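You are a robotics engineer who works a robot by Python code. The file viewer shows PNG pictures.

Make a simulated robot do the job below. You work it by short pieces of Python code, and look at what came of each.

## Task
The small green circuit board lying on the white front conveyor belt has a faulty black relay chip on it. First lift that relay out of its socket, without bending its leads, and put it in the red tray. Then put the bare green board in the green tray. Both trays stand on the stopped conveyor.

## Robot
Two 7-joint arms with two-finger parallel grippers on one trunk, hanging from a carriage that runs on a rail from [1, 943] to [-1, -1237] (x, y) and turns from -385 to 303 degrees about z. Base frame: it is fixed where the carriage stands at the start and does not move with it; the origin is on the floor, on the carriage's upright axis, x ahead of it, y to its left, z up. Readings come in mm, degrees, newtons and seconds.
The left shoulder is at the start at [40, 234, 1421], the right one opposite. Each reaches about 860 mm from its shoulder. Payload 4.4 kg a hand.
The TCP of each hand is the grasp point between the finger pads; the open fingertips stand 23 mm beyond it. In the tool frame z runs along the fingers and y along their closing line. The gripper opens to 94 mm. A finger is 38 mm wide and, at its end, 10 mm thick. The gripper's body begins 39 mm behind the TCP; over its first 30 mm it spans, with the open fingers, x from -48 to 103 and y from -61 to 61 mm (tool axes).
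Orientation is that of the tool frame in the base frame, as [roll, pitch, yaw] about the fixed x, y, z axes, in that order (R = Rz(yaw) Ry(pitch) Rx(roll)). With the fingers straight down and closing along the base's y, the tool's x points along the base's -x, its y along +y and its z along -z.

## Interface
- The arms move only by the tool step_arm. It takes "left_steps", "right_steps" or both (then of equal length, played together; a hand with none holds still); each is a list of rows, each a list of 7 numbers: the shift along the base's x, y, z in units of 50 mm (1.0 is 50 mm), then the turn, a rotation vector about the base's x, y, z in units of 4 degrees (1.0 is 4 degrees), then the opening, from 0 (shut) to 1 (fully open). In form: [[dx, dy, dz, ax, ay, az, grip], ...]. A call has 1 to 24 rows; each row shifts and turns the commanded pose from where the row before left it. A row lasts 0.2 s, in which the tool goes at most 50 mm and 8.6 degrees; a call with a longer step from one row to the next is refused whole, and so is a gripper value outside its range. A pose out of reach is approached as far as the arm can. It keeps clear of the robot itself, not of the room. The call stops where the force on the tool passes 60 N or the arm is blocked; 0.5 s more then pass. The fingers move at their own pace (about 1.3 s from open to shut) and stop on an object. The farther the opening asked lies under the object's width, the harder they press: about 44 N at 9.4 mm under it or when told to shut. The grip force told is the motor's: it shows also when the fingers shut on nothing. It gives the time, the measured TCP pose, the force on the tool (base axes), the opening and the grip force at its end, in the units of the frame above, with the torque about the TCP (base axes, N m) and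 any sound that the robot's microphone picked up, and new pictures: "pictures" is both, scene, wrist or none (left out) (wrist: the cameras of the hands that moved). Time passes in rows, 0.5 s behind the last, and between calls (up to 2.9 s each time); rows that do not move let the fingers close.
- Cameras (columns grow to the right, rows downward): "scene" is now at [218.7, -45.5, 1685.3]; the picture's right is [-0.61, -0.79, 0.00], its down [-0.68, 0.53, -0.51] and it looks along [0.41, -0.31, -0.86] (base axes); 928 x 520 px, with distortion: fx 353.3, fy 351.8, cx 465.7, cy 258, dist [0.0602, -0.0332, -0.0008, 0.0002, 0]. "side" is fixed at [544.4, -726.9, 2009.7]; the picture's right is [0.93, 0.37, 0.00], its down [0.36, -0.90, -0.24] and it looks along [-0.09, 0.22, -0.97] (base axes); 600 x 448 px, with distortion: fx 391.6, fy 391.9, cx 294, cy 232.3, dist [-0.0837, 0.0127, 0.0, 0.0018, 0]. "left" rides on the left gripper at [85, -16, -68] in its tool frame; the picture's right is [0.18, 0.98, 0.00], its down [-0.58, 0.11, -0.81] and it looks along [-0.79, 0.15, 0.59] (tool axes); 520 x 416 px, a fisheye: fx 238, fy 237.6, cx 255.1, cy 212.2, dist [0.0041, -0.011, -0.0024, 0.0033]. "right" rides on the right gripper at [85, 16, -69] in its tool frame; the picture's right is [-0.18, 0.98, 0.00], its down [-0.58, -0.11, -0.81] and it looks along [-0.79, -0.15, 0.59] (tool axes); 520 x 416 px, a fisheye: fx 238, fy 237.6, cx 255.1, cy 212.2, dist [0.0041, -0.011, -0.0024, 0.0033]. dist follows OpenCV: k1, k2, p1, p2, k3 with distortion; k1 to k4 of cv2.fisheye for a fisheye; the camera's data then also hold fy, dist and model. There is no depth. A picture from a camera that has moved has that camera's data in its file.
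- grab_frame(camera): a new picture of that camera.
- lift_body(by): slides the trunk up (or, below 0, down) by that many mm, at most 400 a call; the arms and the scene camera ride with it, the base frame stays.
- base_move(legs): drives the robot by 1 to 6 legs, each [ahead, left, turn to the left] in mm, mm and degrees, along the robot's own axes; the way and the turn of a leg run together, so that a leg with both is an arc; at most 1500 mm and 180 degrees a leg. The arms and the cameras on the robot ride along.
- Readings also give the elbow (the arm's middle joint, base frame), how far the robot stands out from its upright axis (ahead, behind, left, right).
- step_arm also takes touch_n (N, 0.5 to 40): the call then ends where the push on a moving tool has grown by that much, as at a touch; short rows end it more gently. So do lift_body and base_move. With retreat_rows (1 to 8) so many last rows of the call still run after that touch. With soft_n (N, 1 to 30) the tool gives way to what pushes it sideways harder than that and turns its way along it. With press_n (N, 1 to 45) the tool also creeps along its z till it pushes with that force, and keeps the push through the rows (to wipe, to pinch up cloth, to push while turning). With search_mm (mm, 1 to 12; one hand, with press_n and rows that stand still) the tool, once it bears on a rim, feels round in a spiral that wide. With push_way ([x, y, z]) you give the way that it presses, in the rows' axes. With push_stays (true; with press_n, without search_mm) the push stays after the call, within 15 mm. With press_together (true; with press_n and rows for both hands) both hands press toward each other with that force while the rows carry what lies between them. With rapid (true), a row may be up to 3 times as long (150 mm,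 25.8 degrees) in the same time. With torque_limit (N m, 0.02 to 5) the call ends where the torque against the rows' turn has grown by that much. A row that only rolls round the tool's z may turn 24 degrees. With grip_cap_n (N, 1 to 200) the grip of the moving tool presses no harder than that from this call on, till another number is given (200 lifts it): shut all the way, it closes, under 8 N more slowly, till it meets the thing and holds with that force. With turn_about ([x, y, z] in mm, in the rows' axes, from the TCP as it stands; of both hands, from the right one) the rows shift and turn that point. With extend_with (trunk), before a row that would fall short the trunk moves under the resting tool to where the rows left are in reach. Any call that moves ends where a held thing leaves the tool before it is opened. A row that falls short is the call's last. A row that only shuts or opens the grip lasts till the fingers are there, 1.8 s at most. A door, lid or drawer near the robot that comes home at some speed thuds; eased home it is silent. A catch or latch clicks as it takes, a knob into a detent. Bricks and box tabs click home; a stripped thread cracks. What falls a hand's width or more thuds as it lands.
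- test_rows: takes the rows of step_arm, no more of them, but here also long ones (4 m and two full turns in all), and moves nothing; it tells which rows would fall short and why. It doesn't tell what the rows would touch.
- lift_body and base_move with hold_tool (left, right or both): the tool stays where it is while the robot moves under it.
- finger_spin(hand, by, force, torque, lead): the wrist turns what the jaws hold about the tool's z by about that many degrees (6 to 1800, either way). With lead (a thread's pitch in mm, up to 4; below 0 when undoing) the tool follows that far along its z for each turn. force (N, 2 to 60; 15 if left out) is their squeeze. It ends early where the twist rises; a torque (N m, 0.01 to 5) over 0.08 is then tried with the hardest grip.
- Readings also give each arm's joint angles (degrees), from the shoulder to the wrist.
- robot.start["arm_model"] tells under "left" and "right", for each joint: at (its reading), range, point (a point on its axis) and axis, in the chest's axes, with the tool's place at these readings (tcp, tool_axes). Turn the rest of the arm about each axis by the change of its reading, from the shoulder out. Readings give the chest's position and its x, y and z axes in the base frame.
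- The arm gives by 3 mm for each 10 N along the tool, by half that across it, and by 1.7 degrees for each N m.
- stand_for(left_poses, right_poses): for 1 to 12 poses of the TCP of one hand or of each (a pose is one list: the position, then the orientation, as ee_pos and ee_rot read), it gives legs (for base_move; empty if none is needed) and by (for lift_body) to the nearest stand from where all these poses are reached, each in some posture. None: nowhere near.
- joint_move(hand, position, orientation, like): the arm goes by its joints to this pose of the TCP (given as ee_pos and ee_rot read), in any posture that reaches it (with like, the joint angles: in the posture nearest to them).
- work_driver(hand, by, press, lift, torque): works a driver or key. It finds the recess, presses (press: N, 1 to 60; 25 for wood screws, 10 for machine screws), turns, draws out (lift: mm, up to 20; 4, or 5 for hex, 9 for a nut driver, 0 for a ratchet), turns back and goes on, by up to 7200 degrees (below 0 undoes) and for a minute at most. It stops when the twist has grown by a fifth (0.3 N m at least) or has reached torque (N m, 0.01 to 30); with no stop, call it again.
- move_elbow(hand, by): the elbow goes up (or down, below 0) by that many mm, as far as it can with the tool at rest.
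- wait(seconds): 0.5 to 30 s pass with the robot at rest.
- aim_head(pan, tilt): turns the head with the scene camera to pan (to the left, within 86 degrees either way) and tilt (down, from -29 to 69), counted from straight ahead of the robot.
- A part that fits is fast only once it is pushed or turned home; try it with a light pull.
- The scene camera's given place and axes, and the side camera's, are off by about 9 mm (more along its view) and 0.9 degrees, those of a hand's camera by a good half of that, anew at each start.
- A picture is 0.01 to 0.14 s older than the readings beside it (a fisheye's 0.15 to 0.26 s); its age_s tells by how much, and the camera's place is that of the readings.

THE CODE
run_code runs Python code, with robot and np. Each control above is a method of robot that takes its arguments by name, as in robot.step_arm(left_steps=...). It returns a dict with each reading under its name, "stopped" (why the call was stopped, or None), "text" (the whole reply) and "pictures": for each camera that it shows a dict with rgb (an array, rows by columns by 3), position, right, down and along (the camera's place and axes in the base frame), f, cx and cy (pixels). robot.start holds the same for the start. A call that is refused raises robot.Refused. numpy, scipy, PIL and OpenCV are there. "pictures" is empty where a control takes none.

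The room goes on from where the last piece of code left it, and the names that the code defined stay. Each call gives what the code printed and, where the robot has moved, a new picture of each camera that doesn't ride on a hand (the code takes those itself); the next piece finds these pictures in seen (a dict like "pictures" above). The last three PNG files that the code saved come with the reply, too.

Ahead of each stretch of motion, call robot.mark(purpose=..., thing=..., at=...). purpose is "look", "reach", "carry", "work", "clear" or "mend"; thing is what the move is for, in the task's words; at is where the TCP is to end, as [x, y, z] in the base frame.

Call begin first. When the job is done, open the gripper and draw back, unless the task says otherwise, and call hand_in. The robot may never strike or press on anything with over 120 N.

Request:
begin()

```text
The code runs in /workdir/runs/start0.
t: 0.0
left_ee_pos: [445.2, -59.4, 1276.3]
left_ee_rot: [179.9, -0.1, 180.0]
left_wrist_force: [-0.1, -0.5, 0.4]
left_torque: [-0.03, -0.02, 0.03]
left_opening: 94.4
left_grip_force: 0.0
left_joint angles: [76.5, 7.0, -71.7, 99.7, 79.0, -108.2, 88.8]
left_elbow: [407.1, 249.4, 1347.0]
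right_ee_pos: [294.2, -341.4, 1205.1]
right_ee_rot: [180.0, -0.1, 180.0]
right_wrist_force: [-0.4, 0.1, 0.3]
right_torque: [-0.01, 0.04, -0.03]
right_opening: 94.2
right_grip_force: 0.1
right_joint angles: [18.6, 78.8, -26.1, 143.8, 78.1, -94.4, 57.6]
right_elbow: [97.4, -601.2, 1348.6]
trunk travel left (down, up): [-558.0, 212.0]
robot x, y, heading: [1.1, 2.8, -0.1]
stands out: [499.0, 94.0, 315.0, 675.0]
chest position: [0.3, -0.4, 1421.0]
chest axes: [[1.0, 0.0, 0.0], [0.0, 1.0, 0.0], [0.0, 0.0, 1.0]]
head pan, tilt: [-37.8, 59.1]
at 0 s; pictures: scene, side
```

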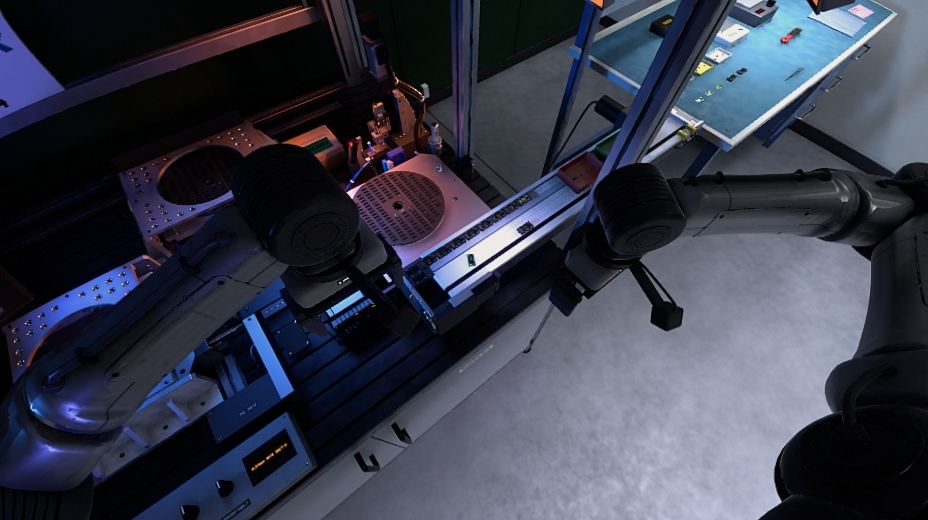

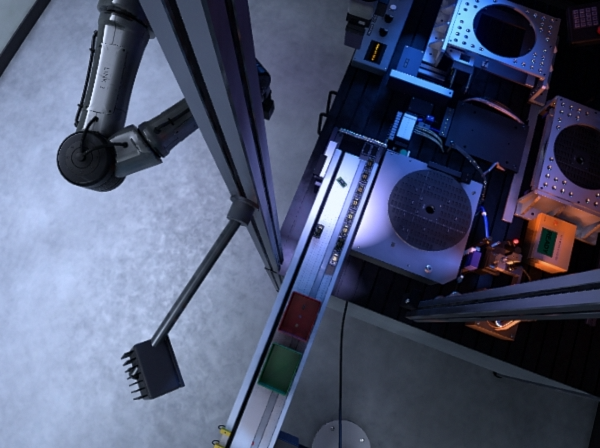

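```python
import cv2, os
from PIL import Image
s=robot.start
print(s.keys())
for k,v in s['pictures'].items():
    print(k,{a:b for a,b in v.items() if a!='rgb'})
print(s['arm_model'])
def save(img,name,box=None,sc=1,gamma=1.0):
    a=img if box is None else img[box[1]:box[3],box[0]:box[2]]
    a=(255*(a/255.0)**gamma).astype(np.uint8)
    a=cv2.resize(a,None,fx=sc,fy=sc,interpolation=cv2.INTER_CUBIC)
    Image.fromarray(a).save(name)
save(s['pictures']['scene']['rgb'],'a.png',(390,110,690,350),4,0.7)
save(s['pictures']['side']['rgb'],'b.png',(220,120,420,440),4,0.7)
```

```text
dict_keys(['stopped', 'text', 't', 'left_ee_pos', 'left_ee_rot', 'left_wrist_force', 'left_torque', 'left_opening', 'left_grip_force', 'left_joint angles', 'left_elbow', 'right_ee_pos', 'right_ee_rot', 'right_wrist_force', 'right_torque', 'right_opening', 'right_grip_force', 'right_joint angles', 'right_elbow', 'trunk travel left (down, up)', 'robot x, y, heading', 'stands out', 'chest position', 'chest axes', 'head pan, tilt', 'pictures', 'arm_model'])
scene {'position': array([ 218.7,  -45.5, 1685.3]), 'right': array([-0.6128, -0.7903,  0.    ]), 'down': array([-0.6781,  0.5258, -0.5135]), 'along': array([ 0.4058, -0.3147, -0.8581]), 'f': 353.3, 'cx': 465.7, 'cy': 258.0, 'fy': 351.8, 'dist': array([ 0.0602, -0.0332, -0.0008,  0.0002,  0.    ]), 'model': 'radial', 'age_s': 0.033}
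right {'position': array([ 209.1, -324. , 1273.6]), 'right': array([1.823e-01, 9.833e-01, 3.000e-04]), 'down': array([ 0.5834, -0.1084,  0.8049]), 'along': array([ 0.7915, -0.1464, -0.5934]), 'f': 238.0, 'cx': 255.1, 'cy': 212.2, 'fy': 237.6, 'dist': array([ 0.0041, -0.011 , -0.0024,  0.0033]), 'model': 'fisheye', 'age_s': 0.231}
left {'position': array([ 359.7,  -76.1, 1345.5]), 'right': array([-1.837e-01,  9.830e-01,  4.000e-04]), 'down': array([0.5816, 0.1084, 0.8062]), 'along': array([ 0.7924,  0.1483, -0.5917]), 'f': 238.0, 'cx': 255.1, 'cy': 212.2, 'fy': 237.6, 'dist': array([ 0.0041, -0.011 , -0.0024,  0.0033]), 'model': 'fisheye', 'age_s': 0.218}
side {'position': array([ 544.4, -726.9, 2009.7]), 'right': array([0.9287, 0.3709, 0.    ]), 'down': array([ 0.3601, -0.9016, -0.2397]), 'along': array([-0.0889,  0.2226, -0.9708]), 'f': 391.6, 'cx': 294.0, 'cy': 232.3, 'fy': 391.9, 'dist': array([-0.0837,  0.0127,  0.    ,  0.0018,  0.    ]), 'model': 'radial', 'age_s': 0.061}
{'left': {'at': [76.54, 7.05, -71.74, 99.7, 79.03, -108.22, 88.76], 'range': [[-66.0, 170.0], [-23.0, 147.0], [-147.0, 147.0], [2.0, 144.0], [-164.0, 164.0], [-115.0, 115.0], [-172.0, 172.0]], 'point': [[40.0, 161.4, 0.0], [40.0, 234.3, 0.0], [148.4, 248.1, -25.9], [407.3, 250.8, -77.8], [440.2, 150.7, -50.9], [444.8, -59.5, 18.3], [444.8, -59.5, -36.7]], 'axis': [[0.0, -1.0, 0.0], [0.2327, 0.0, 0.9726], [-0.9652, -0.1227, 0.2309], [-0.1836, -0.3109, -0.9325], [-0.021, 0.9497, -0.3125], [-0.9998, -0.022, 0.0001], [0.0001, -0.0001, 1.0]], 'slides': [False, False, False, False, False, False, False], 'tcp': [444.8, -59.5, -143.7], 'tool_axes': [[-1.0, -0.0004, 0.0001], [-0.0004, 1.0, 0.0001], [-0.0001, 0.0001, -1.0]]}, 'right': {'at': [18.61, 78.78, -26.12, 143.81, 78.1, -94.43, 57.59], 'range': [[-66.0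, 170.0], [-23.0, 147.0], [-147.0, 147.0], [2.0, 144.0], [-164.0, 164.0], [-115.0, 115.0], [-172.0, 172.0]], 'point': [[40.0, -161.4, 0.0], [40.0, -234.4, 0.0], [47.0, -344.6, -20.7], [94.2, -599.0, -72.8], [175.9, -527.2, -71.4], [294.0, -340.8, -54.5], [293.9, -340.8, -109.5]], 'axis': [[0.0, -1.0, 0.0], [-0.9477, 0.0, -0.3191], [0.0621, -0.9809, -0.1843], [0.1361, -0.1746, 0.9752], [0.5337, 0.8422, 0.0763], [0.8448, -0.5351, -0.0022], [-0.0023, 0.0004, -1.0]], 'slides': [False, False, False, False, False, False, False], 'tcp': [293.6, -340.8, -216.5], 'tool_axes': [[-1.0, -0.001, 0.0023], [-0.001, 1.0, 0.0004], [-0.0023, 0.0004, -1.0]]}}
at 0 s; pictures: a.png, b.png
```

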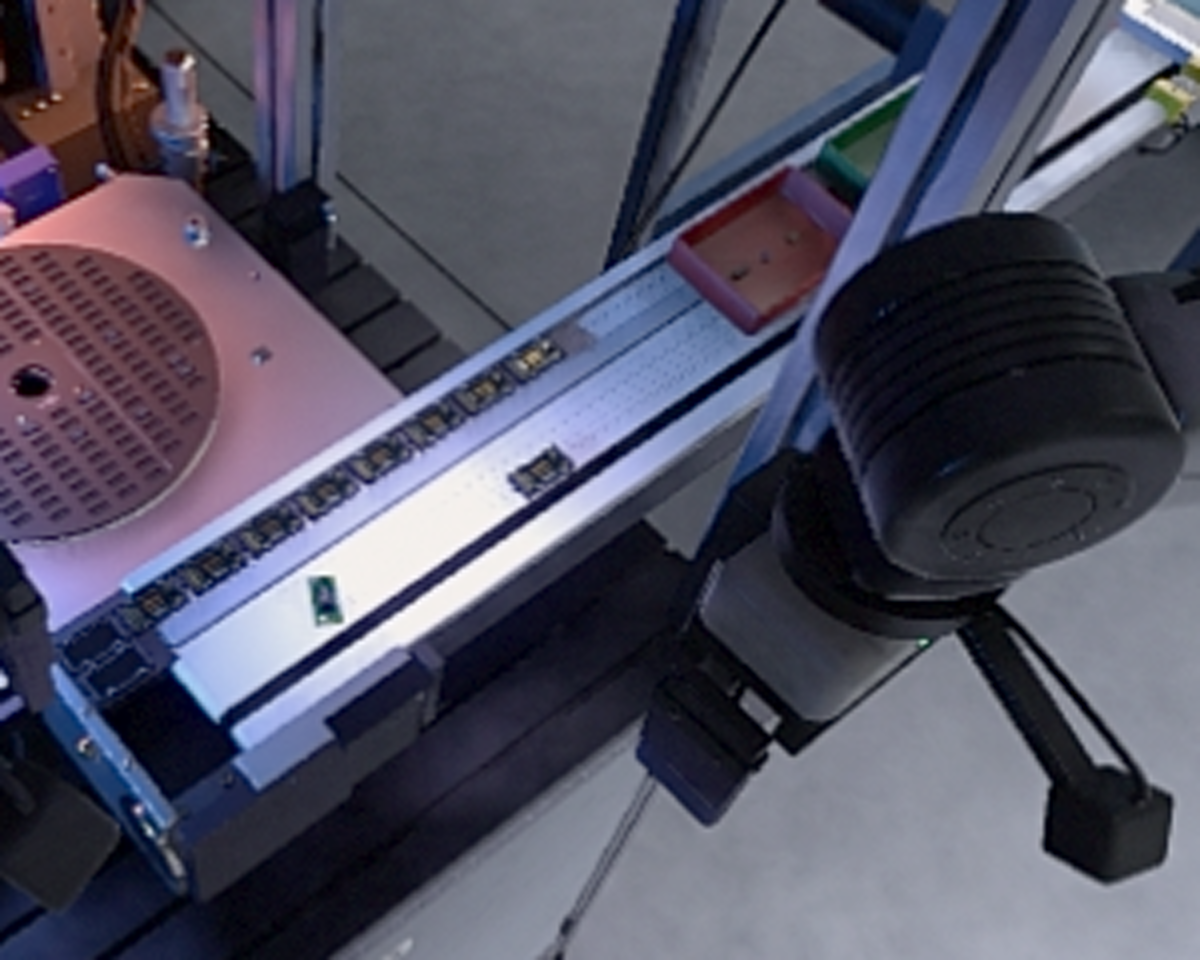

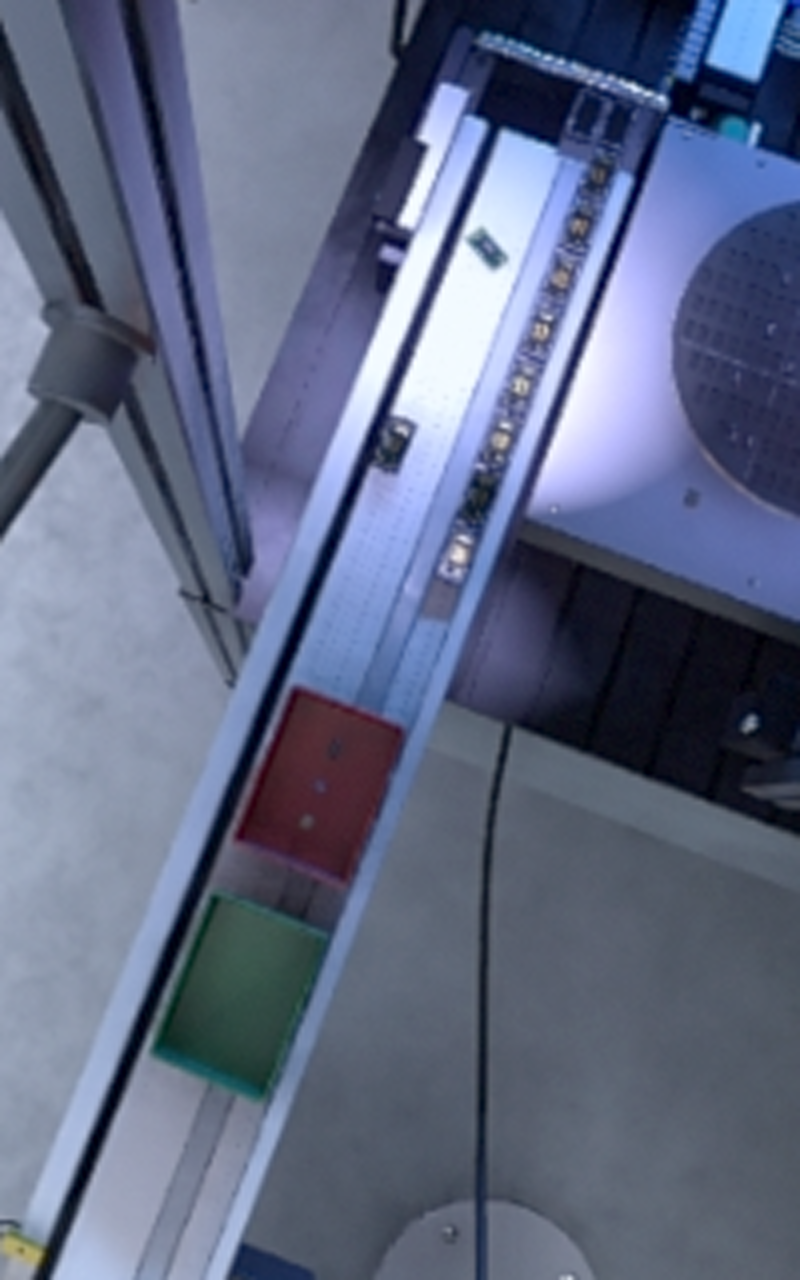

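```python
from scipy.spatial.transform import Rotation as Rot
def ray(c,uv):
    K=np.array([[c['f'],0,c['cx']],[0,c.get('fy',c['f']),c['cy']],[0,0,1.]])
    p=np.array(uv,float).reshape(-1,1,2)
    if c.get('model')=='fisheye':
        n=cv2.fisheye.undistortPoints(p,K,np.array(c['dist'],float))
    else:
        n=cv2.undistortPointsIter(p,K,np.array(c['dist'],float),None,None,(3,100,1e-9))
    n=n.reshape(-1,2)
    d=n[:,:1]*np.array(c['right'])+n[:,1:]*np.array(c['down'])+np.array(c['along'])
    d/=np.linalg.norm(d,axis=1,keepdims=True)
    return d[0] if np.ndim(uv)==1 else d
def proj(c,P):
    P=np.array(P,float); one=P.ndim==1
    Q=(P.reshape(-1,3)-c['position'])@np.array([c['right'],c['down'],c['along']]).T
    K=np.array([[c['f'],0,c['cx']],[0,c.get('fy',c['f']),c['cy']],[0,0,1.]])
    if c.get('model')=='fisheye':
        u,_=cv2.fisheye.projectPoints(Q.reshape(-1,1,3),np.zeros(3),np.zeros(3),K,np.array(c['dist'],float))
    else:
        u,_=cv2.projectPoints(Q.reshape(-1,1,3),np.zeros(3),np.zeros(3),K,np.array(c['dist'],float))
    u=u.reshape(-1,2)
    return u[0] if one else u
def tri(obs):
    A=np.zeros((3,3));b=np.zeros(3);L=[]
    for c,uv in obs:
        d=ray(c,uv);M=np.eye(3)-np.outer(d,d);A+=M;b+=M@c['position'];L.append((M,c['position']))
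    P=np.linalg.solve(A,b)
    return P,[np.linalg.norm(M@(P-p)) for M,p in L]
def onz(c,uv,z):
    d=ray(c,uv);p=np.array(c['position'])
    if d.ndim==1: return p+d*(z-p[2])/d[2]
    return p+d*((z-p[2])/d[:,2])[:,None]
np.set_printoptions(precision=1,suppress=True)
S0=s['pictures']['scene'];D0=s['pictures']['side']
a=lambda x,y:(390+(x+.5)/4-.5,110+(y+.5)/4-.5)
b=lambda x,y:(220+(x+.5)/4-.5,120+(y+.5)/4-.5)
for n,p,q in [('board',a(325,600),b(487,248)),('other',a(541,472),b(393,444)),('red c1',a(672,245),b(403,728)),('red c2',a(752,318),b(295,686)),('red c3',a(786,168),b(349,885)),('green c1',a(822,146),b(329,935)),('belt end1',a(175,657),b(558,148)),('belt end2',a(222,715),b(499,128)),('disk',a(32,382),(430,209))]:
    print(n,tri([(S0,p),(D0,q)]))
save(s['pictures']['left']['rgb'],'a.png',None,2,0.7)
save(s['pictures']['right']['rgb'],'b.png',None,2,0.7)
save(S0['rgb'],'c.png',None,2,0.5)
```

```text
board (array([ 526.2, -308. ,  997.1]), [np.float64(7.953702422465958), np.float64(7.953702422465967)])
other (array([ 516.1, -463.4,  999.7]), [np.float64(8.035998106297477), np.float64(8.035998106297418)])
red c1 (array([ 588. , -637.5, 1020.1]), [np.float64(7.755043927792786), np.float64(7.755043927792859)])
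red c2 (array([ 516.1, -637.6, 1014.5]), [np.float64(8.508395557523082), np.float64(8.508395557522972)])
red c3 (array([ 589.8, -739.8, 1024.9]), [np.float64(6.128105488326645), np.float64(6.128105488326771)])
green c1 (array([ 589. , -772. , 1026.2]), [np.float64(5.7490286251216505), np.float64(5.7490286251216105)])
belt end1 (array([ 546.8, -219.4,  999.6]), [np.float64(8.00557946321372), np.float64(8.005579463213566)])
belt end2 (array([ 503.2, -219.6,  997.2]), [np.float64(8.125985271814487), np.float64(8.125985271814397)])
disk (array([ 787.8, -273.9,  961.1]), [np.float64(9.818143061923735), np.float64(9.818143061923394)])
at 0 s; pictures: a.png, b.png, c.png
```

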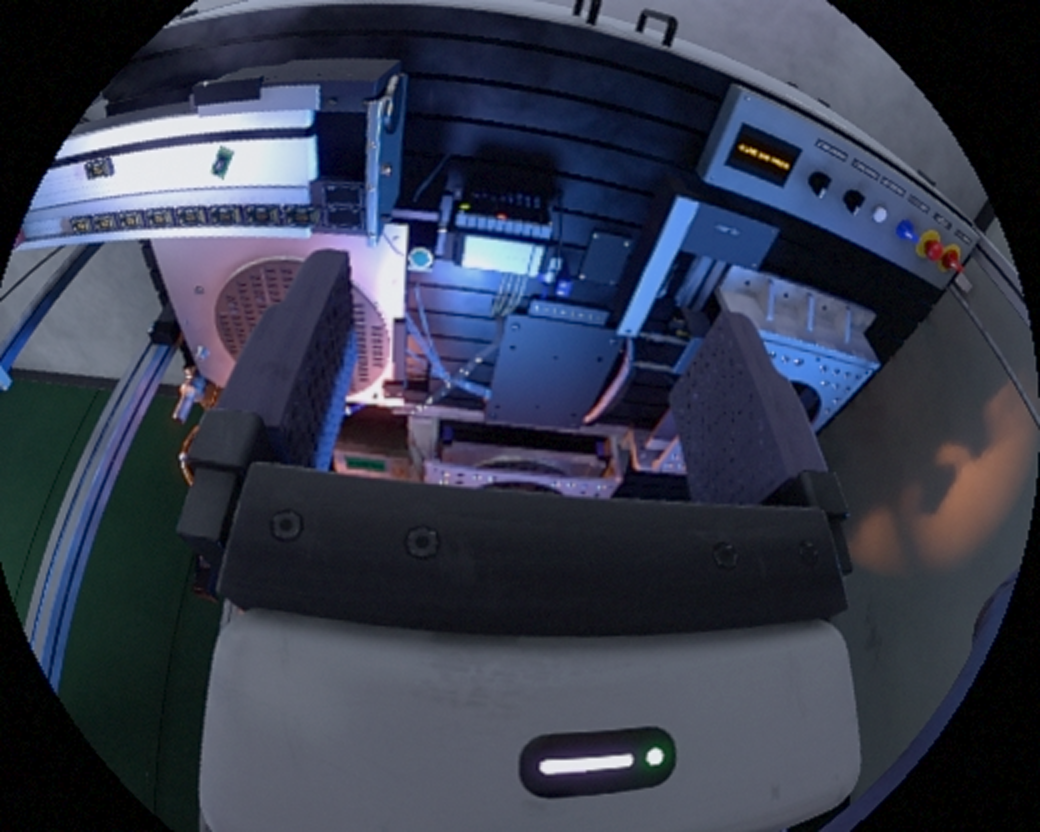

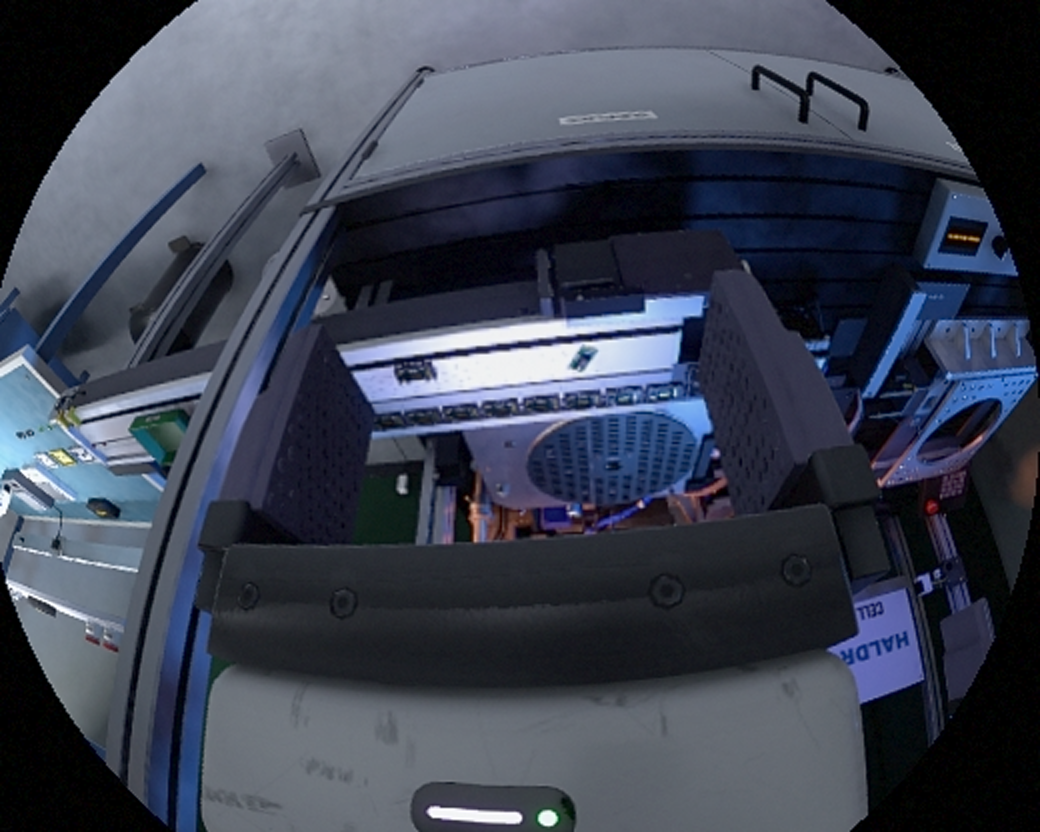

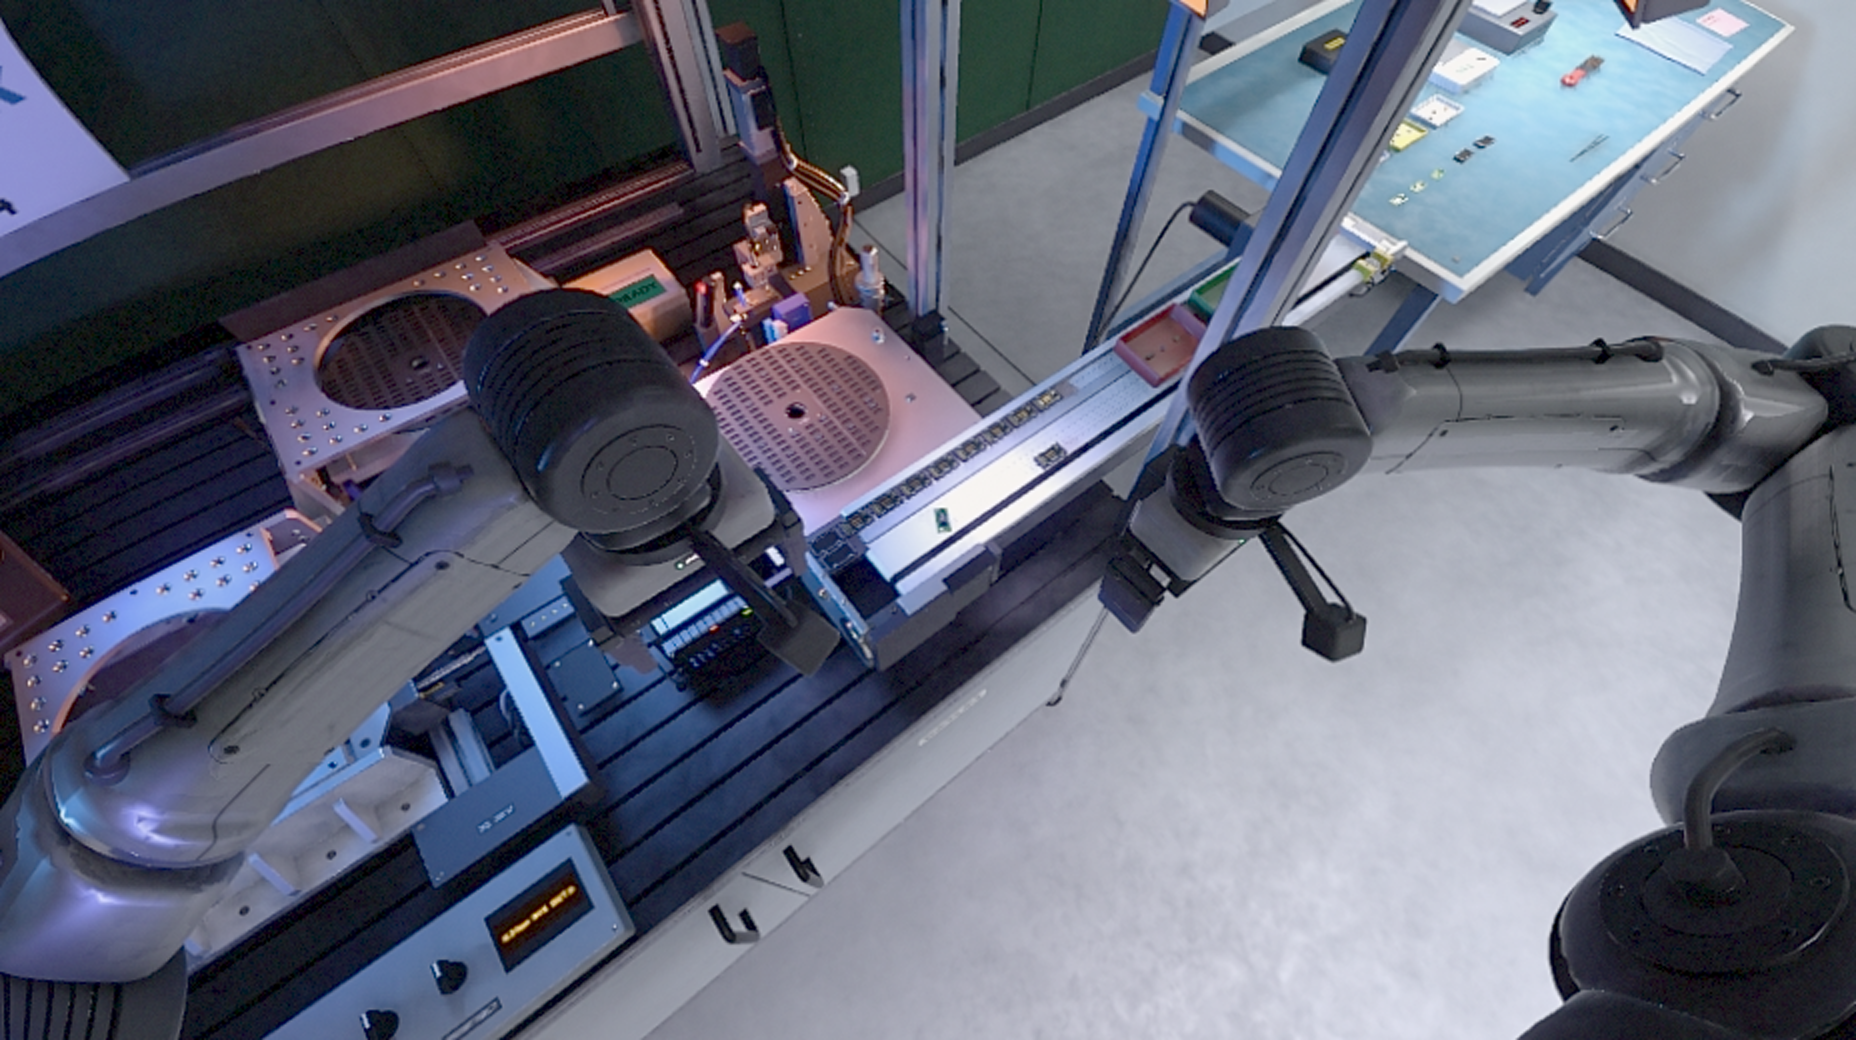

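```python
def grab(cam,n=6):
    fs=[robot.grab_frame(camera=cam) for _ in range(n)]
    fs=[f['pictures'][cam] if 'pictures' in f else f for f in fs]
    c=dict(fs[-1]);c['rgb']=np.mean([f['rgb'].astype(float) for f in fs],0)
    return c
import time
t0=time.time()
r=robot.grab_frame(camera='left');print(r.keys(), r.get('text'))
S0=grab('scene');D0=grab('side');L0=grab('left');R0=grab('right');print(time.time()-t0)
def crop(c,P,h=20,sc=12,gamma=1):
    u=proj(c,P);x,y=int(round(u[0])),int(round(u[1]))
    a=c['rgb'][y-h:y+h,x-h:x+h]
    a=(255*(a/255.0)**gamma).clip(0,255).astype(np.uint8)
    print('origin',x-h,y-h)
    return cv2.resize(a,None,fx=sc,fy=sc,interpolation=cv2.INTER_CUBIC)
P=[526,-308,997]
ims=[crop(c,P) for c in (S0,D0,L0,R0)]
Image.fromarray(np.vstack([np.hstack(ims[:2]),np.hstack(ims[2:])])).save('a.png')
save(D0['rgb'],'b.png',None,2.5,0.6)
```

```text
dict_keys(['stopped', 'text', 'taken', 'pictures']) taken
14.823824644088745
origin 454 241
origin 324 161
origin 82 68
origin 277 170
at 0 s; pictures: a.png, b.png
```

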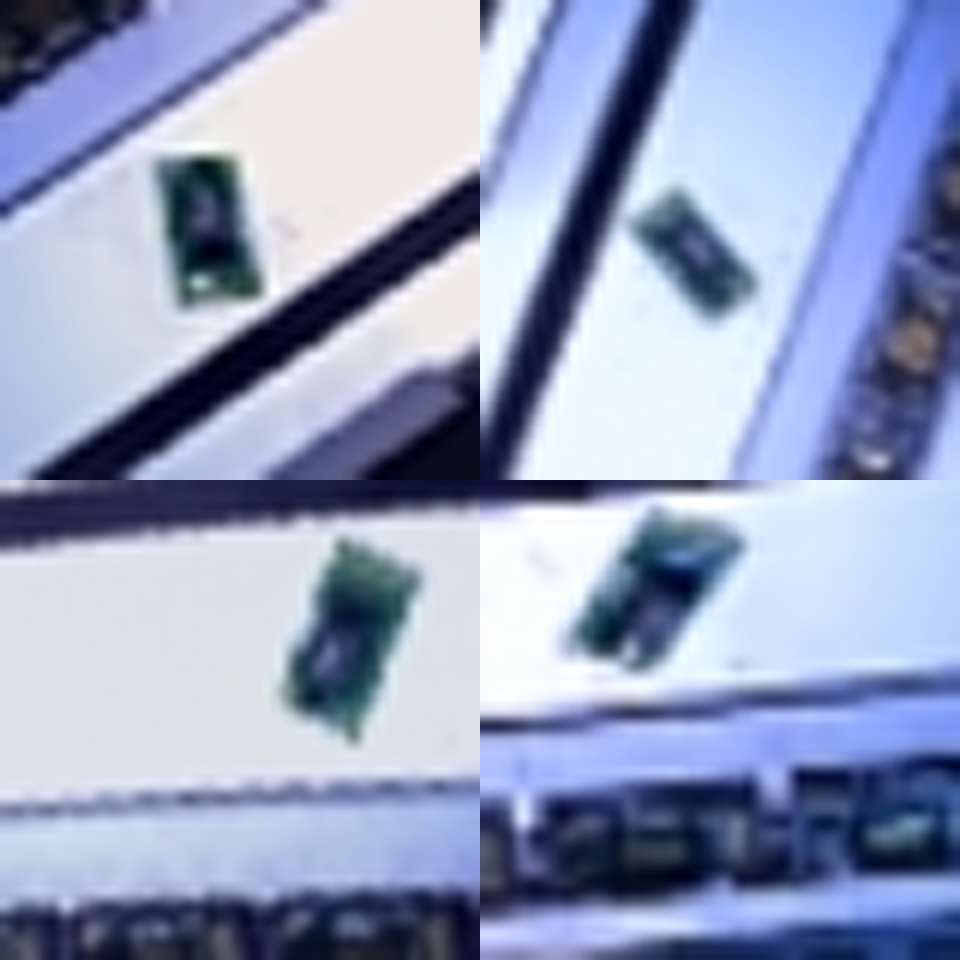

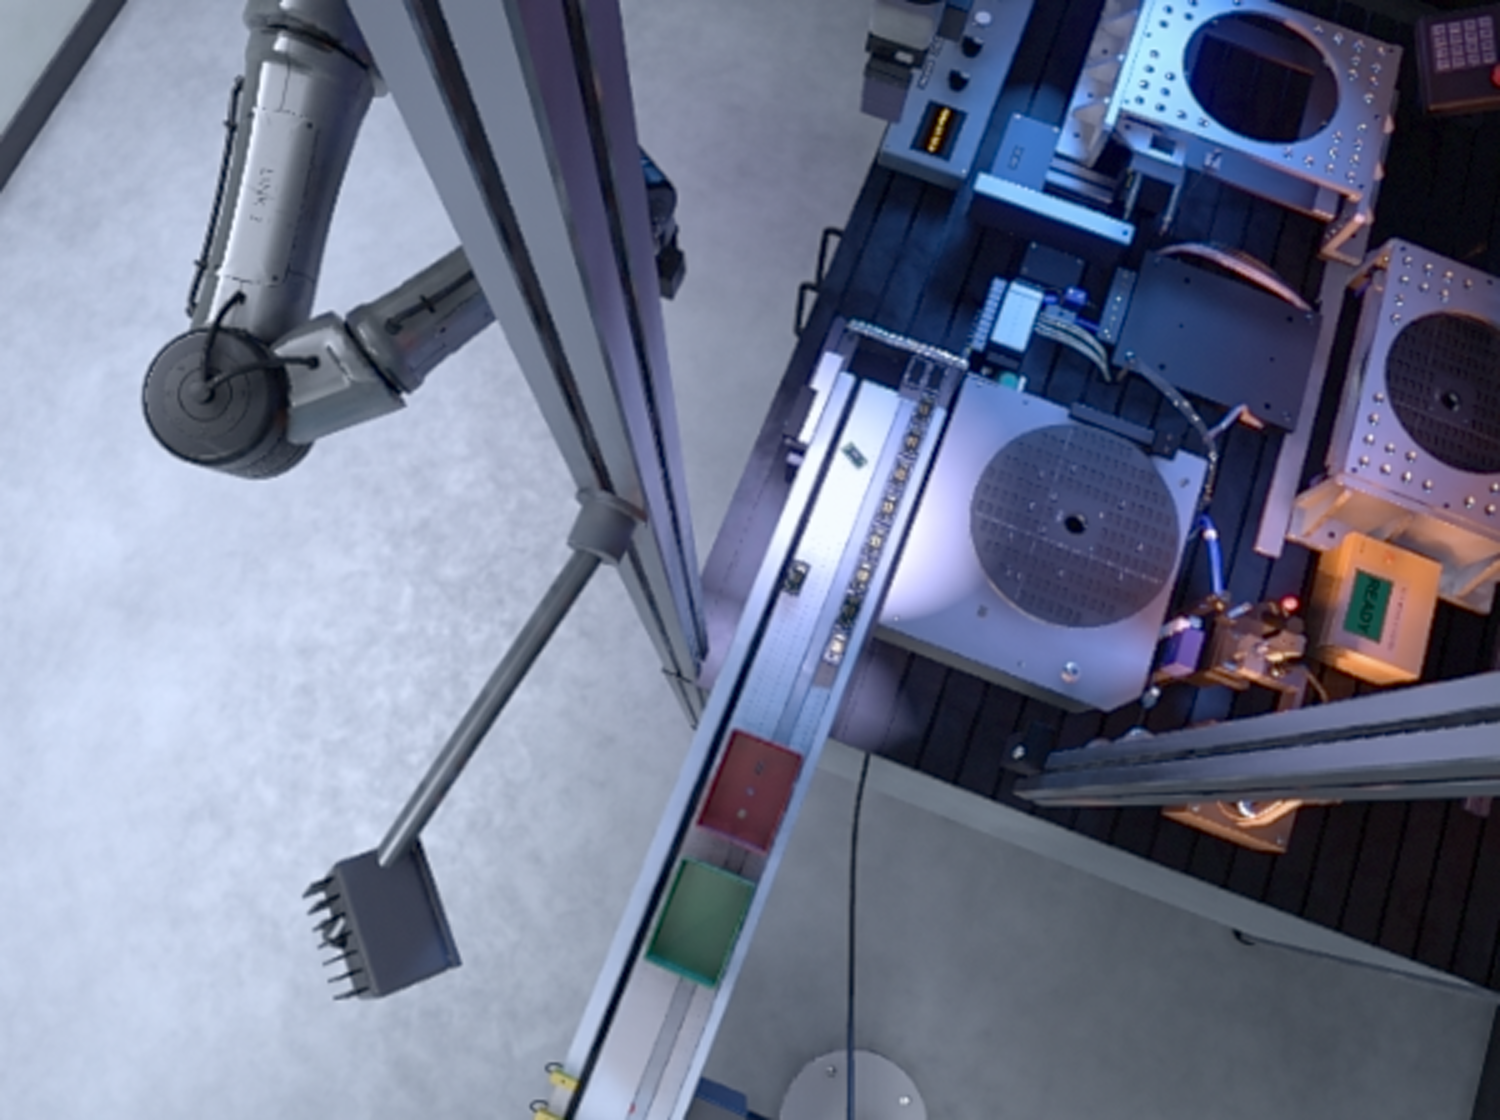

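```python
def cp(o,x,y,sc=12): return (o[0]+(x+.5)/sc-.5,o[1]+(y+.5)/sc-.5)
# corners: near-left(-x,+y), near-right(-x,-y), far-right(+x,-y), far-left(+x,+y)
cS=[cp((454,241),*p) for p in [(181,309),(266,297),(236,153),(155,159)]]
cD=[cp((324,161),x-480,y) for x,y in [(676,186),(630,226),(714,324),(759,284)]]
cL=[cp((82,68),x,y-480) for x,y in [(422,577),(342,537),(278,700),(355,742)]]
cR=[cp((277,170),x-480,y-480) for x,y in [(748,538),(652,508),(565,650),(650,675)]]
for i in range(4):
    print(tri([(S0,cS[i]),(D0,cD[i]),(L0,cL[i]),(R0,cR[i])]), tri([(L0,cL[i]),(R0,cR[i])]))
for c,k in ((S0,cS),(D0,cD),(L0,cL),(R0,cR)):
    Q=onz(c,k,1000);print(Q.mean(0),np.linalg.norm(Q-np.roll(Q,1,0),axis=1));d=Q[2]+Q[3]-Q[0]-Q[1];print(np.degrees(np.arctan2(d[1],d[0])))
# post edges azimuth
def az(c,uv):
    d=ray(c,uv);return np.degrees(np.arctan2(d[1],d[0])),np.degrees(np.arcsin(d[2]))
print('scene',[az(S0,(x/2,y/2)) for x,y in [(1368,0),(1243,250),(1155,450),(1470,0),(1290,310)]])
print('side',[az(D0,(x/2.5,y/2.5)) for x,y in [(350,0),(575,490),(617,0),(706,650),(508,0)]])
print('right',[az(R0,(x/2,y/2)) for x,y in [(120,770),(150,540),(225,340),(200,800),(265,385),(335,215)]])
```

```text
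(array([ 516.5, -293.7,  976. ]), [np.float64(14.488745387986597), np.float64(7.968612053276898), np.float64(7.12911236680984), np.float64(8.63129961273838)]) (array([ 521.5, -298.2,  960.3]), [np.float64(3.383662882931115), np.float64(3.383662882931307)])
(array([ 509.3, -307.6,  975.2]), [np.float64(14.314837848538147), np.float64(7.737001513636071), np.float64(7.374865723519353), np.float64(8.839115060681035)]) (array([ 514.3, -312.5,  958.7]), [np.float64(3.2759535503370847), np.float64(3.275953550337039)])
(array([ 536.6, -323. ,  976.1]), [np.float64(15.410275397880973), np.float64(8.02753063560058), np.float64(7.872824929762148), np.float64(8.839096837555964)]) (array([ 542.1, -328.4,  959.8]), [np.float64(3.6691275126682097), np.float64(3.669127512668101)])
(array([ 544. , -309.8,  976.8]), [np.float64(16.106926374385676), np.float64(8.830667922205597), np.float64(7.9000830730455), np.float64(9.364139199619308)]) (array([ 550.6, -315.3,  959.5]), [np.float64(3.7280487927767223), np.float64(3.7280487927766885)])
[ 532.1 -303.7 1000. ] [33.2 16.  32.  15.4]
-28.945168278644918
[ 520.  -314.3 1000. ] [30.1 14.7 30.2 14.4]
-30.60259241562496
[ 511.4 -285.8 1000. ] [29.3 13.8 28.8 14. ]
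-29.89723623550583
[ 494.2 -316.6 1000. ] [29.5 14.8 29.4 13.6]
-29.901575910264093
scene [(np.float64(-65.89182208652929), np.float64(-21.113451205433623)), (np.float64(-65.31064441587658), np.float64(-35.41405191082045)), (np.float64(-65.70994058114766), np.float64(-50.34610599313523)), (np.float64(-71.17498820065), np.float64(-20.067881574633144)), (np.float64(-71.06768314535034), np.float64(-37.993989878648634))]
side [(np.float64(137.87605131673), np.float64(-41.25749630538018)), (np.float64(138.2122531240447), np.float64(-68.76932209363267)), (np.float64(120.30774602107796), np.float64(-44.35138710821428)), (np.float64(121.60507417524494), np.float64(-80.03281533506114)), (np.float64(127.85730253338559), np.float64(-43.428295407384816))]
right [(np.float64(-53.6445395279972), np.float64(12.162970525950735)), (np.float64(-54.989217543935176), np.float64(-13.832833461653244)), (np.float64(-55.84366839705595), np.float64(-37.9711048647344)), (np.float64(-44.60075554353083), np.float64(13.173526685822537)), (np.float64(-47.56939224715171), np.float64(-35.33759910820422)), (np.float64(-49.56280013006954), np.float64(-56.49988405931912))]
at 0 s; pictures: none, as the robot has not moved
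```

```python
save(R0['rgb'],'a.png',(80,110,460,310),4,0.5)
save(L0['rgb'],'b.png',(70,100,450,300),4,0.5)
im=np.hstack([cv2.resize((255*(S0['rgb'][220:340,530:700]/255)**0.45).astype(np.uint8),None,fx=5,fy=5,interpolation=cv2.INTER_CUBIC),cv2.resize((255*(S0['rgb'][230:350,260:430]/255)**0.45).astype(np.uint8),None,fx=5,fy=5,interpolation=cv2.INTER_CUBIC)])
Image.fromarray(im).save('c.png')
```

```text
at 0 s; pictures: a.png, b.png, c.png
```

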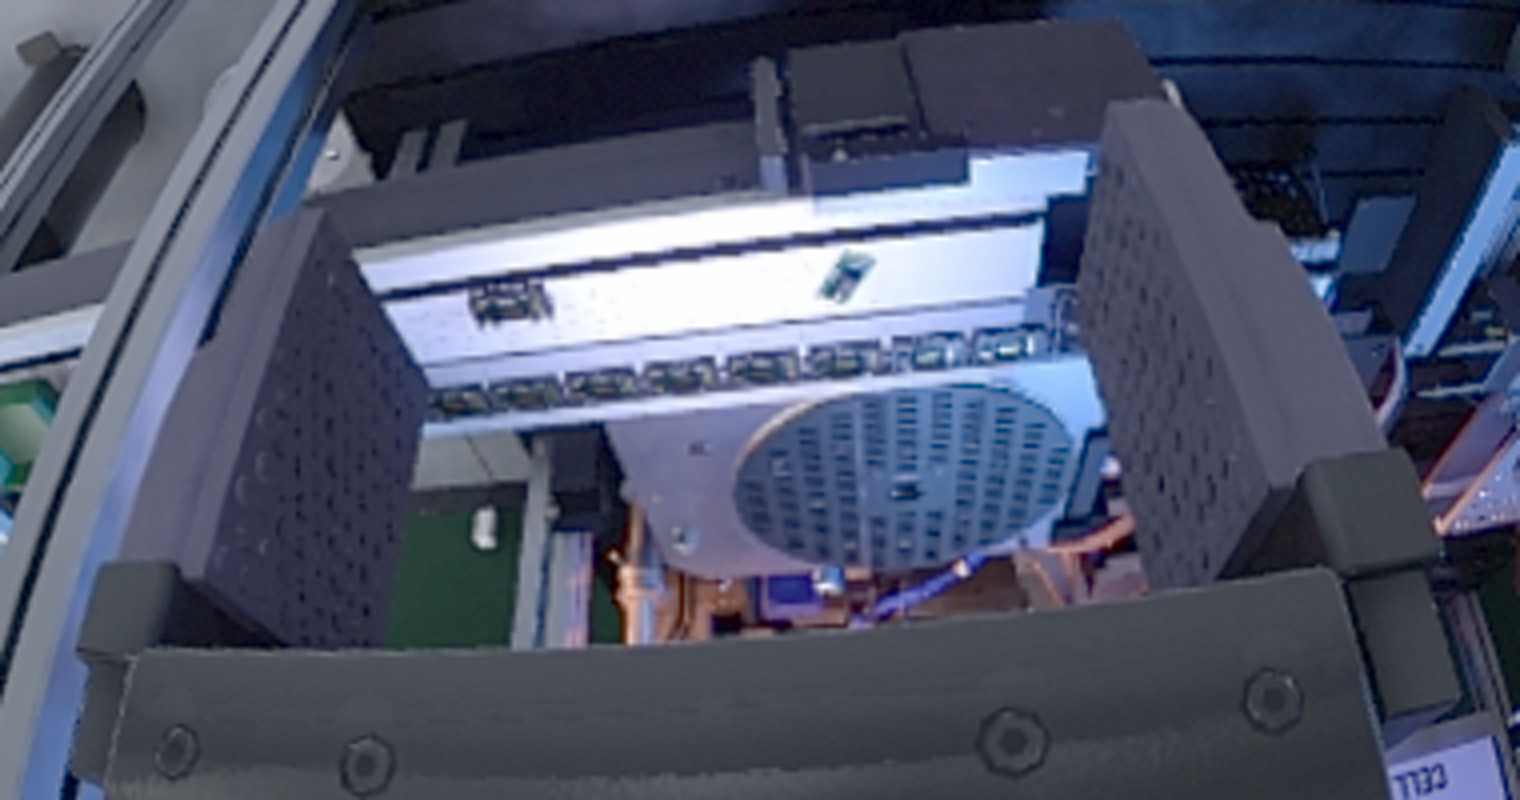

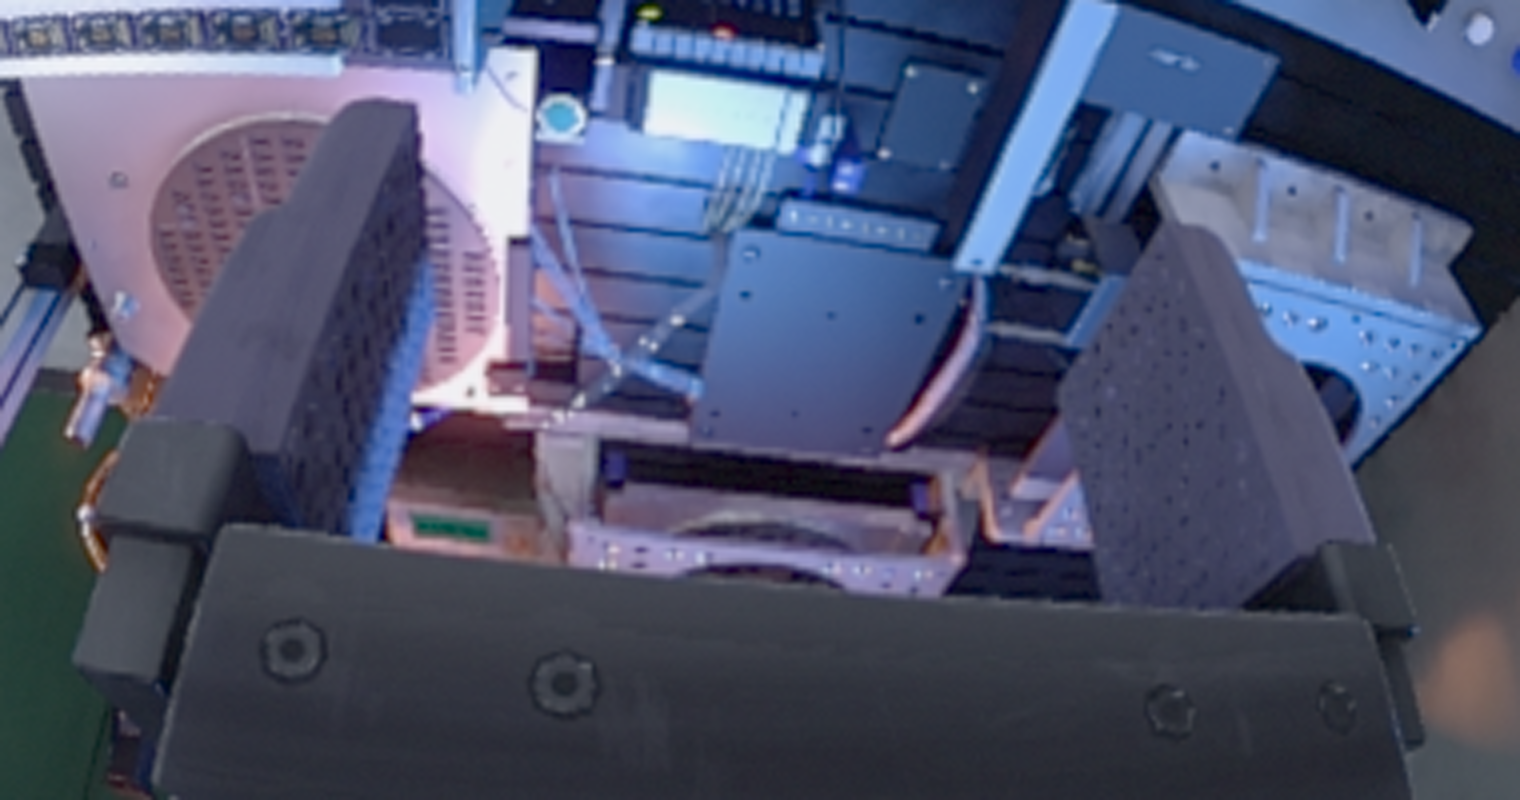

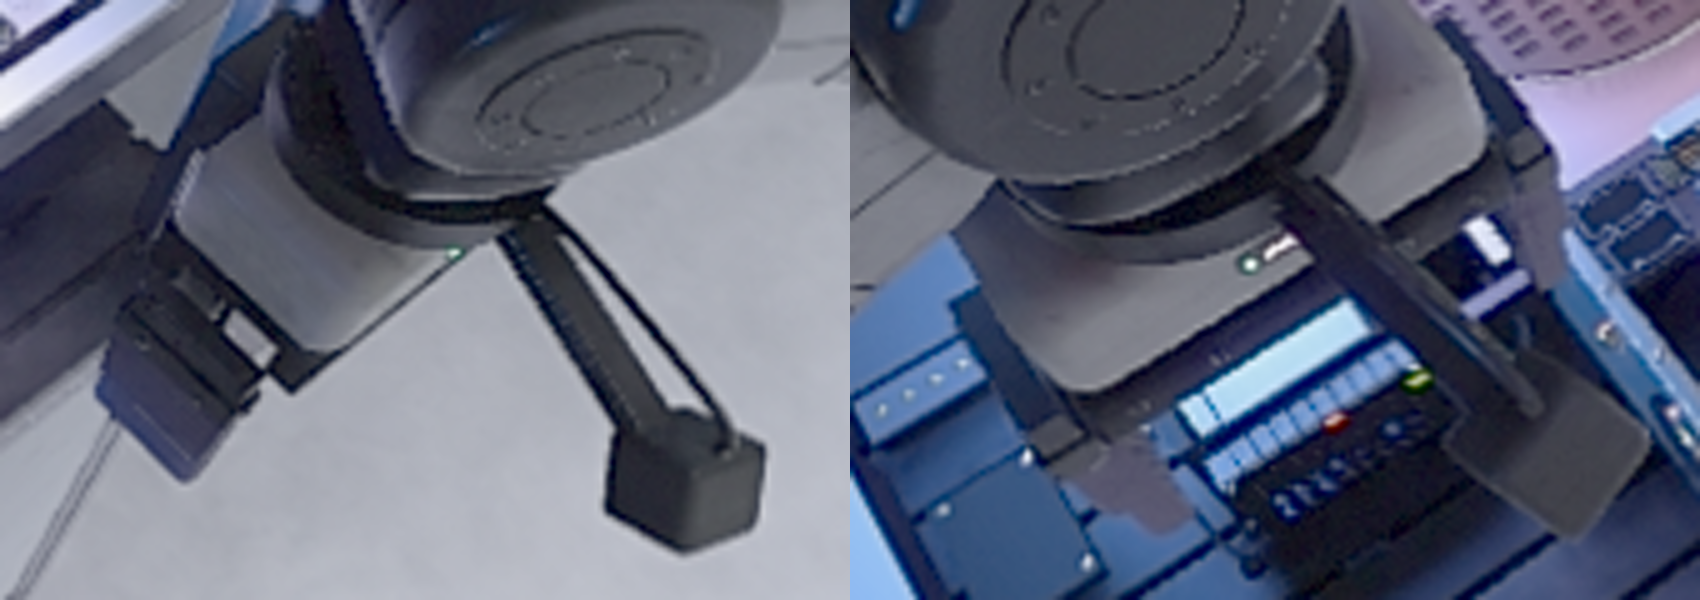

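```python
def Rm(rpy): return Rot.from_euler('xyz',rpy,degrees=True).as_matrix()
def camtool(c,pos,rpy):
    R=Rm(rpy);d=dict(c)
    d['position']=R.T@(c['position']-np.array(pos))
    for k in('right','down','along'): d[k]=R.T@c[k]
    return d
RT=camtool(R0,s['right_ee_pos'],s['right_ee_rot']);LT=camtool(L0,s['left_ee_pos'],s['left_ee_rot'])
np.set_printoptions(precision=3)
for c in (RT,LT): print([c[k] for k in('position','right','down','along')])
np.set_printoptions(precision=1)
def ony(c,uv,y):
    d=ray(c,uv);p=c['position'];return p+d*(y-p[1])/d[1]
for p,y in [((1112,103),47),((1078,290),47),((1275,490),47),((322,210),-47),((428,385),-47),((203,585),-47),((385,640),-47)]:
    print('R',p,ony(RT,cp((80,110),*p,4),y))
for p,y in [((413,105),-47),((432,290),-47),((277,455),-47),((1168,222),47),((1059,395),47),((1310,545),47),((1103,598),47)]:
    print('L',p,ony(LT,cp((70,100),*p,4),y))
AM=s['arm_model']
def fk(h,q):
    m=AM[h];T=np.eye(4);pts=[]
    for i in range(7):
        p=np.array(m['point'][i]);ax=np.array(m['axis'][i]);ax=ax/np.linalg.norm(ax)
        pts.append(T[:3,:3]@p+T[:3,3])
        R=Rot.from_rotvec(ax*np.radians(q[i]-m['at'][i])).as_matrix()
        A=np.eye(4);A[:3,:3]=R;A[:3,3]=p-R@p;T=T@A
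    return T[:3,:3]@np.array(m['tcp'])+T[:3,3],T[:3,:3]@np.array(m['tool_axes']).T,np.array(pts)
print(fk('right',s['right_joint angles']))
# lamp
for n,uv in [('clamp',(605/2.5,525/2.5)),('armend',(395/2.5,850/2.5)),('head',(390/2.5,920/2.5))]:
    print(n,[onz(D0,uv,z) for z in (1300,1400,1500,1560)])
print(az(S0,(1660/2,8)),[onz(S0,(1635/2,12),z) for z in (1300,1400,1450,1500)])
```

```text
[array([ 85.219,  17.4  , -68.351]), array([-0.182,  0.983, -0.001]), array([-0.582, -0.108, -0.806]), array([-0.793, -0.146,  0.592])]
[array([ 85.621, -16.579, -69.08 ]), array([0.184, 0.983, 0.002]), array([-0.58 ,  0.11 , -0.807]), array([-0.793,  0.147,  0.591])]
R (1112, 103) [30.4 47.   3.6]
R (1078, 290) [ 1.7 47.   5.5]
R (1275, 490) [ 29.9  47.  -39.1]
R (322, 210) [ 16.1 -47.   23.5]
R (428, 385) [-21.9 -47.   22.7]
R (203, 585) [ 15.5 -47.  -31.4]
R (385, 640) [-23.2 -47.  -20.7]
L (413, 105) [ 13.7 -47.   34.5]
L (432, 290) [-25.1 -47.   38.5]
L (277, 455) [ 12.9 -47.  -21.5]
L (1168, 222) [27.3 47.  16. ]
L (1059, 395) [-6.2 47.  15.5]
L (1310, 545) [ 29.4  47.  -30.8]
L (1103, 598) [ -6.9  47.  -17.1]
(array([ 293.7, -340.9, -216.4]), array([[-1., -0., -0.],
       [-0.,  1.,  0.],
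       [ 0.,  0., -1.]]), array([[  40. , -161.4,    0. ],
       [  40. , -234.4,    0. ],
       [  47. , -344.6,  -20.7],
       [  94.1, -599. ,  -72.7],
       [ 175.9, -527.3,  -71.3],
       [ 294. , -340.9,  -54.4],
       [ 294. , -340.9, -109.4]]))
clamp [array([ 371.6, -560.3, 1300. ]), array([ 395.9, -583.8, 1400. ]), array([ 420.3, -607.3, 1500. ]), array([ 434.9, -621.4, 1560. ])]
armend [array([ 327.7, -837. , 1300. ]), array([ 358.3, -821.4, 1400. ]), array([ 388.8, -805.9, 1500. ]), array([ 407.1, -796.6, 1560. ])]
head [array([ 345.1, -881.8, 1300. ]), array([ 373.2, -859.9, 1400. ]), array([ 401.3, -838.1, 1500. ]), array([ 418.1, -825. , 1560. ])]
(np.float64(-80.14620614327698), np.float64(-18.36510062593631)) [array([  425.4, -1145.1,  1300. ]), array([ 371.8, -859.7, 1400. ]), array([ 345., -717., 1450.]), array([ 318.1, -574.3, 1500. ])]
at 0 s; pictures: none, as the robot has not moved
```

```python
ST=dict(s)
def pose(h): return np.array(ST[h+'_ee_pos'],float),Rm(ST[h+'_ee_rot'])
def down(yaw): return Rm([180,0,yaw])
def mkrows(p0,R0_,p1,R1,g0,g1,n=None,vmax=32,wmax=7,ease=True,via=None,rv=None):
    p0=np.array(p0,float);p1=np.array(p1,float)
    if rv is None: rv=np.degrees(Rot.from_matrix(R1@R0_.T).as_rotvec())
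    k=1.5 if ease else 1
    ctrl=[p0]+[np.array(v,float) for v in (via or [])]+[p1]
    from math import comb
    tt=np.linspace(0,1,400);m=len(ctrl)-1
    C=sum(comb(m,i)*((tt**i)*(1-tt)**(m-i))[:,None]*ctrl[i] for i in range(m+1))
    sl=np.r_[0,np.cumsum(np.linalg.norm(np.diff(C,axis=0),axis=1))];Ln=sl[-1]
    if n is None: n=int(max(2,np.ceil(k*Ln/vmax),np.ceil(k*np.linalg.norm(rv)/wmax)))
    t=np.linspace(0,1,n+1);e=3*t**2-2*t**3 if ease else t
    Pp=np.array([np.interp(e*Ln,sl,C[:,j]) for j in range(3)]).T if Ln>1e-9 else np.tile(p0,(n+1,1))
    return [[*map(float,(Pp[i+1]-Pp[i])/50),*map(float,np.array(rv)*(e[i+1]-e[i])/4),float(g0+(g1-g0)*t[i+1])] for i in range(n)]
def show(r,hs=('left','right')):
    print('t',r.get('t'),'stopped',r.get('stopped'))
    for h in hs:
        print(h,*[f"{k}={r.get(h+'_'+k)}" for k in('ee_pos','ee_rot','wrist_force','torque','opening','grip_force','joint angles','elbow')])
    print({k:v for k,v in r.items() if not k.startswith(('left','right')) and k not in('text','pictures','t','stopped','chest axes','arm_model')})
def do(**kw):
    r=robot.step_arm(**kw);ST.update(r);show(r);return r
p,R=pose('right')
rows=mkrows(p,R,[525,-322,1060],down(240),1,0.6,via=[[470,-328,1170]])
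print(len(rows))
print(robot.test_rows(right_steps=rows))
print(robot.test_rows(right_steps=mkrows(p,R,[542,-320,1005],down(330),1,0.1,n=8)))
```

```text
14
{'stopped': None, 'text': 'every row is in reach', 'every row is in reach': '', 'pictures': {}}
{'stopped': None, 'text': 'every row is in reach', 'every row is in reach': '', 'pictures': {}}
at 0 s; pictures: scene, side
```

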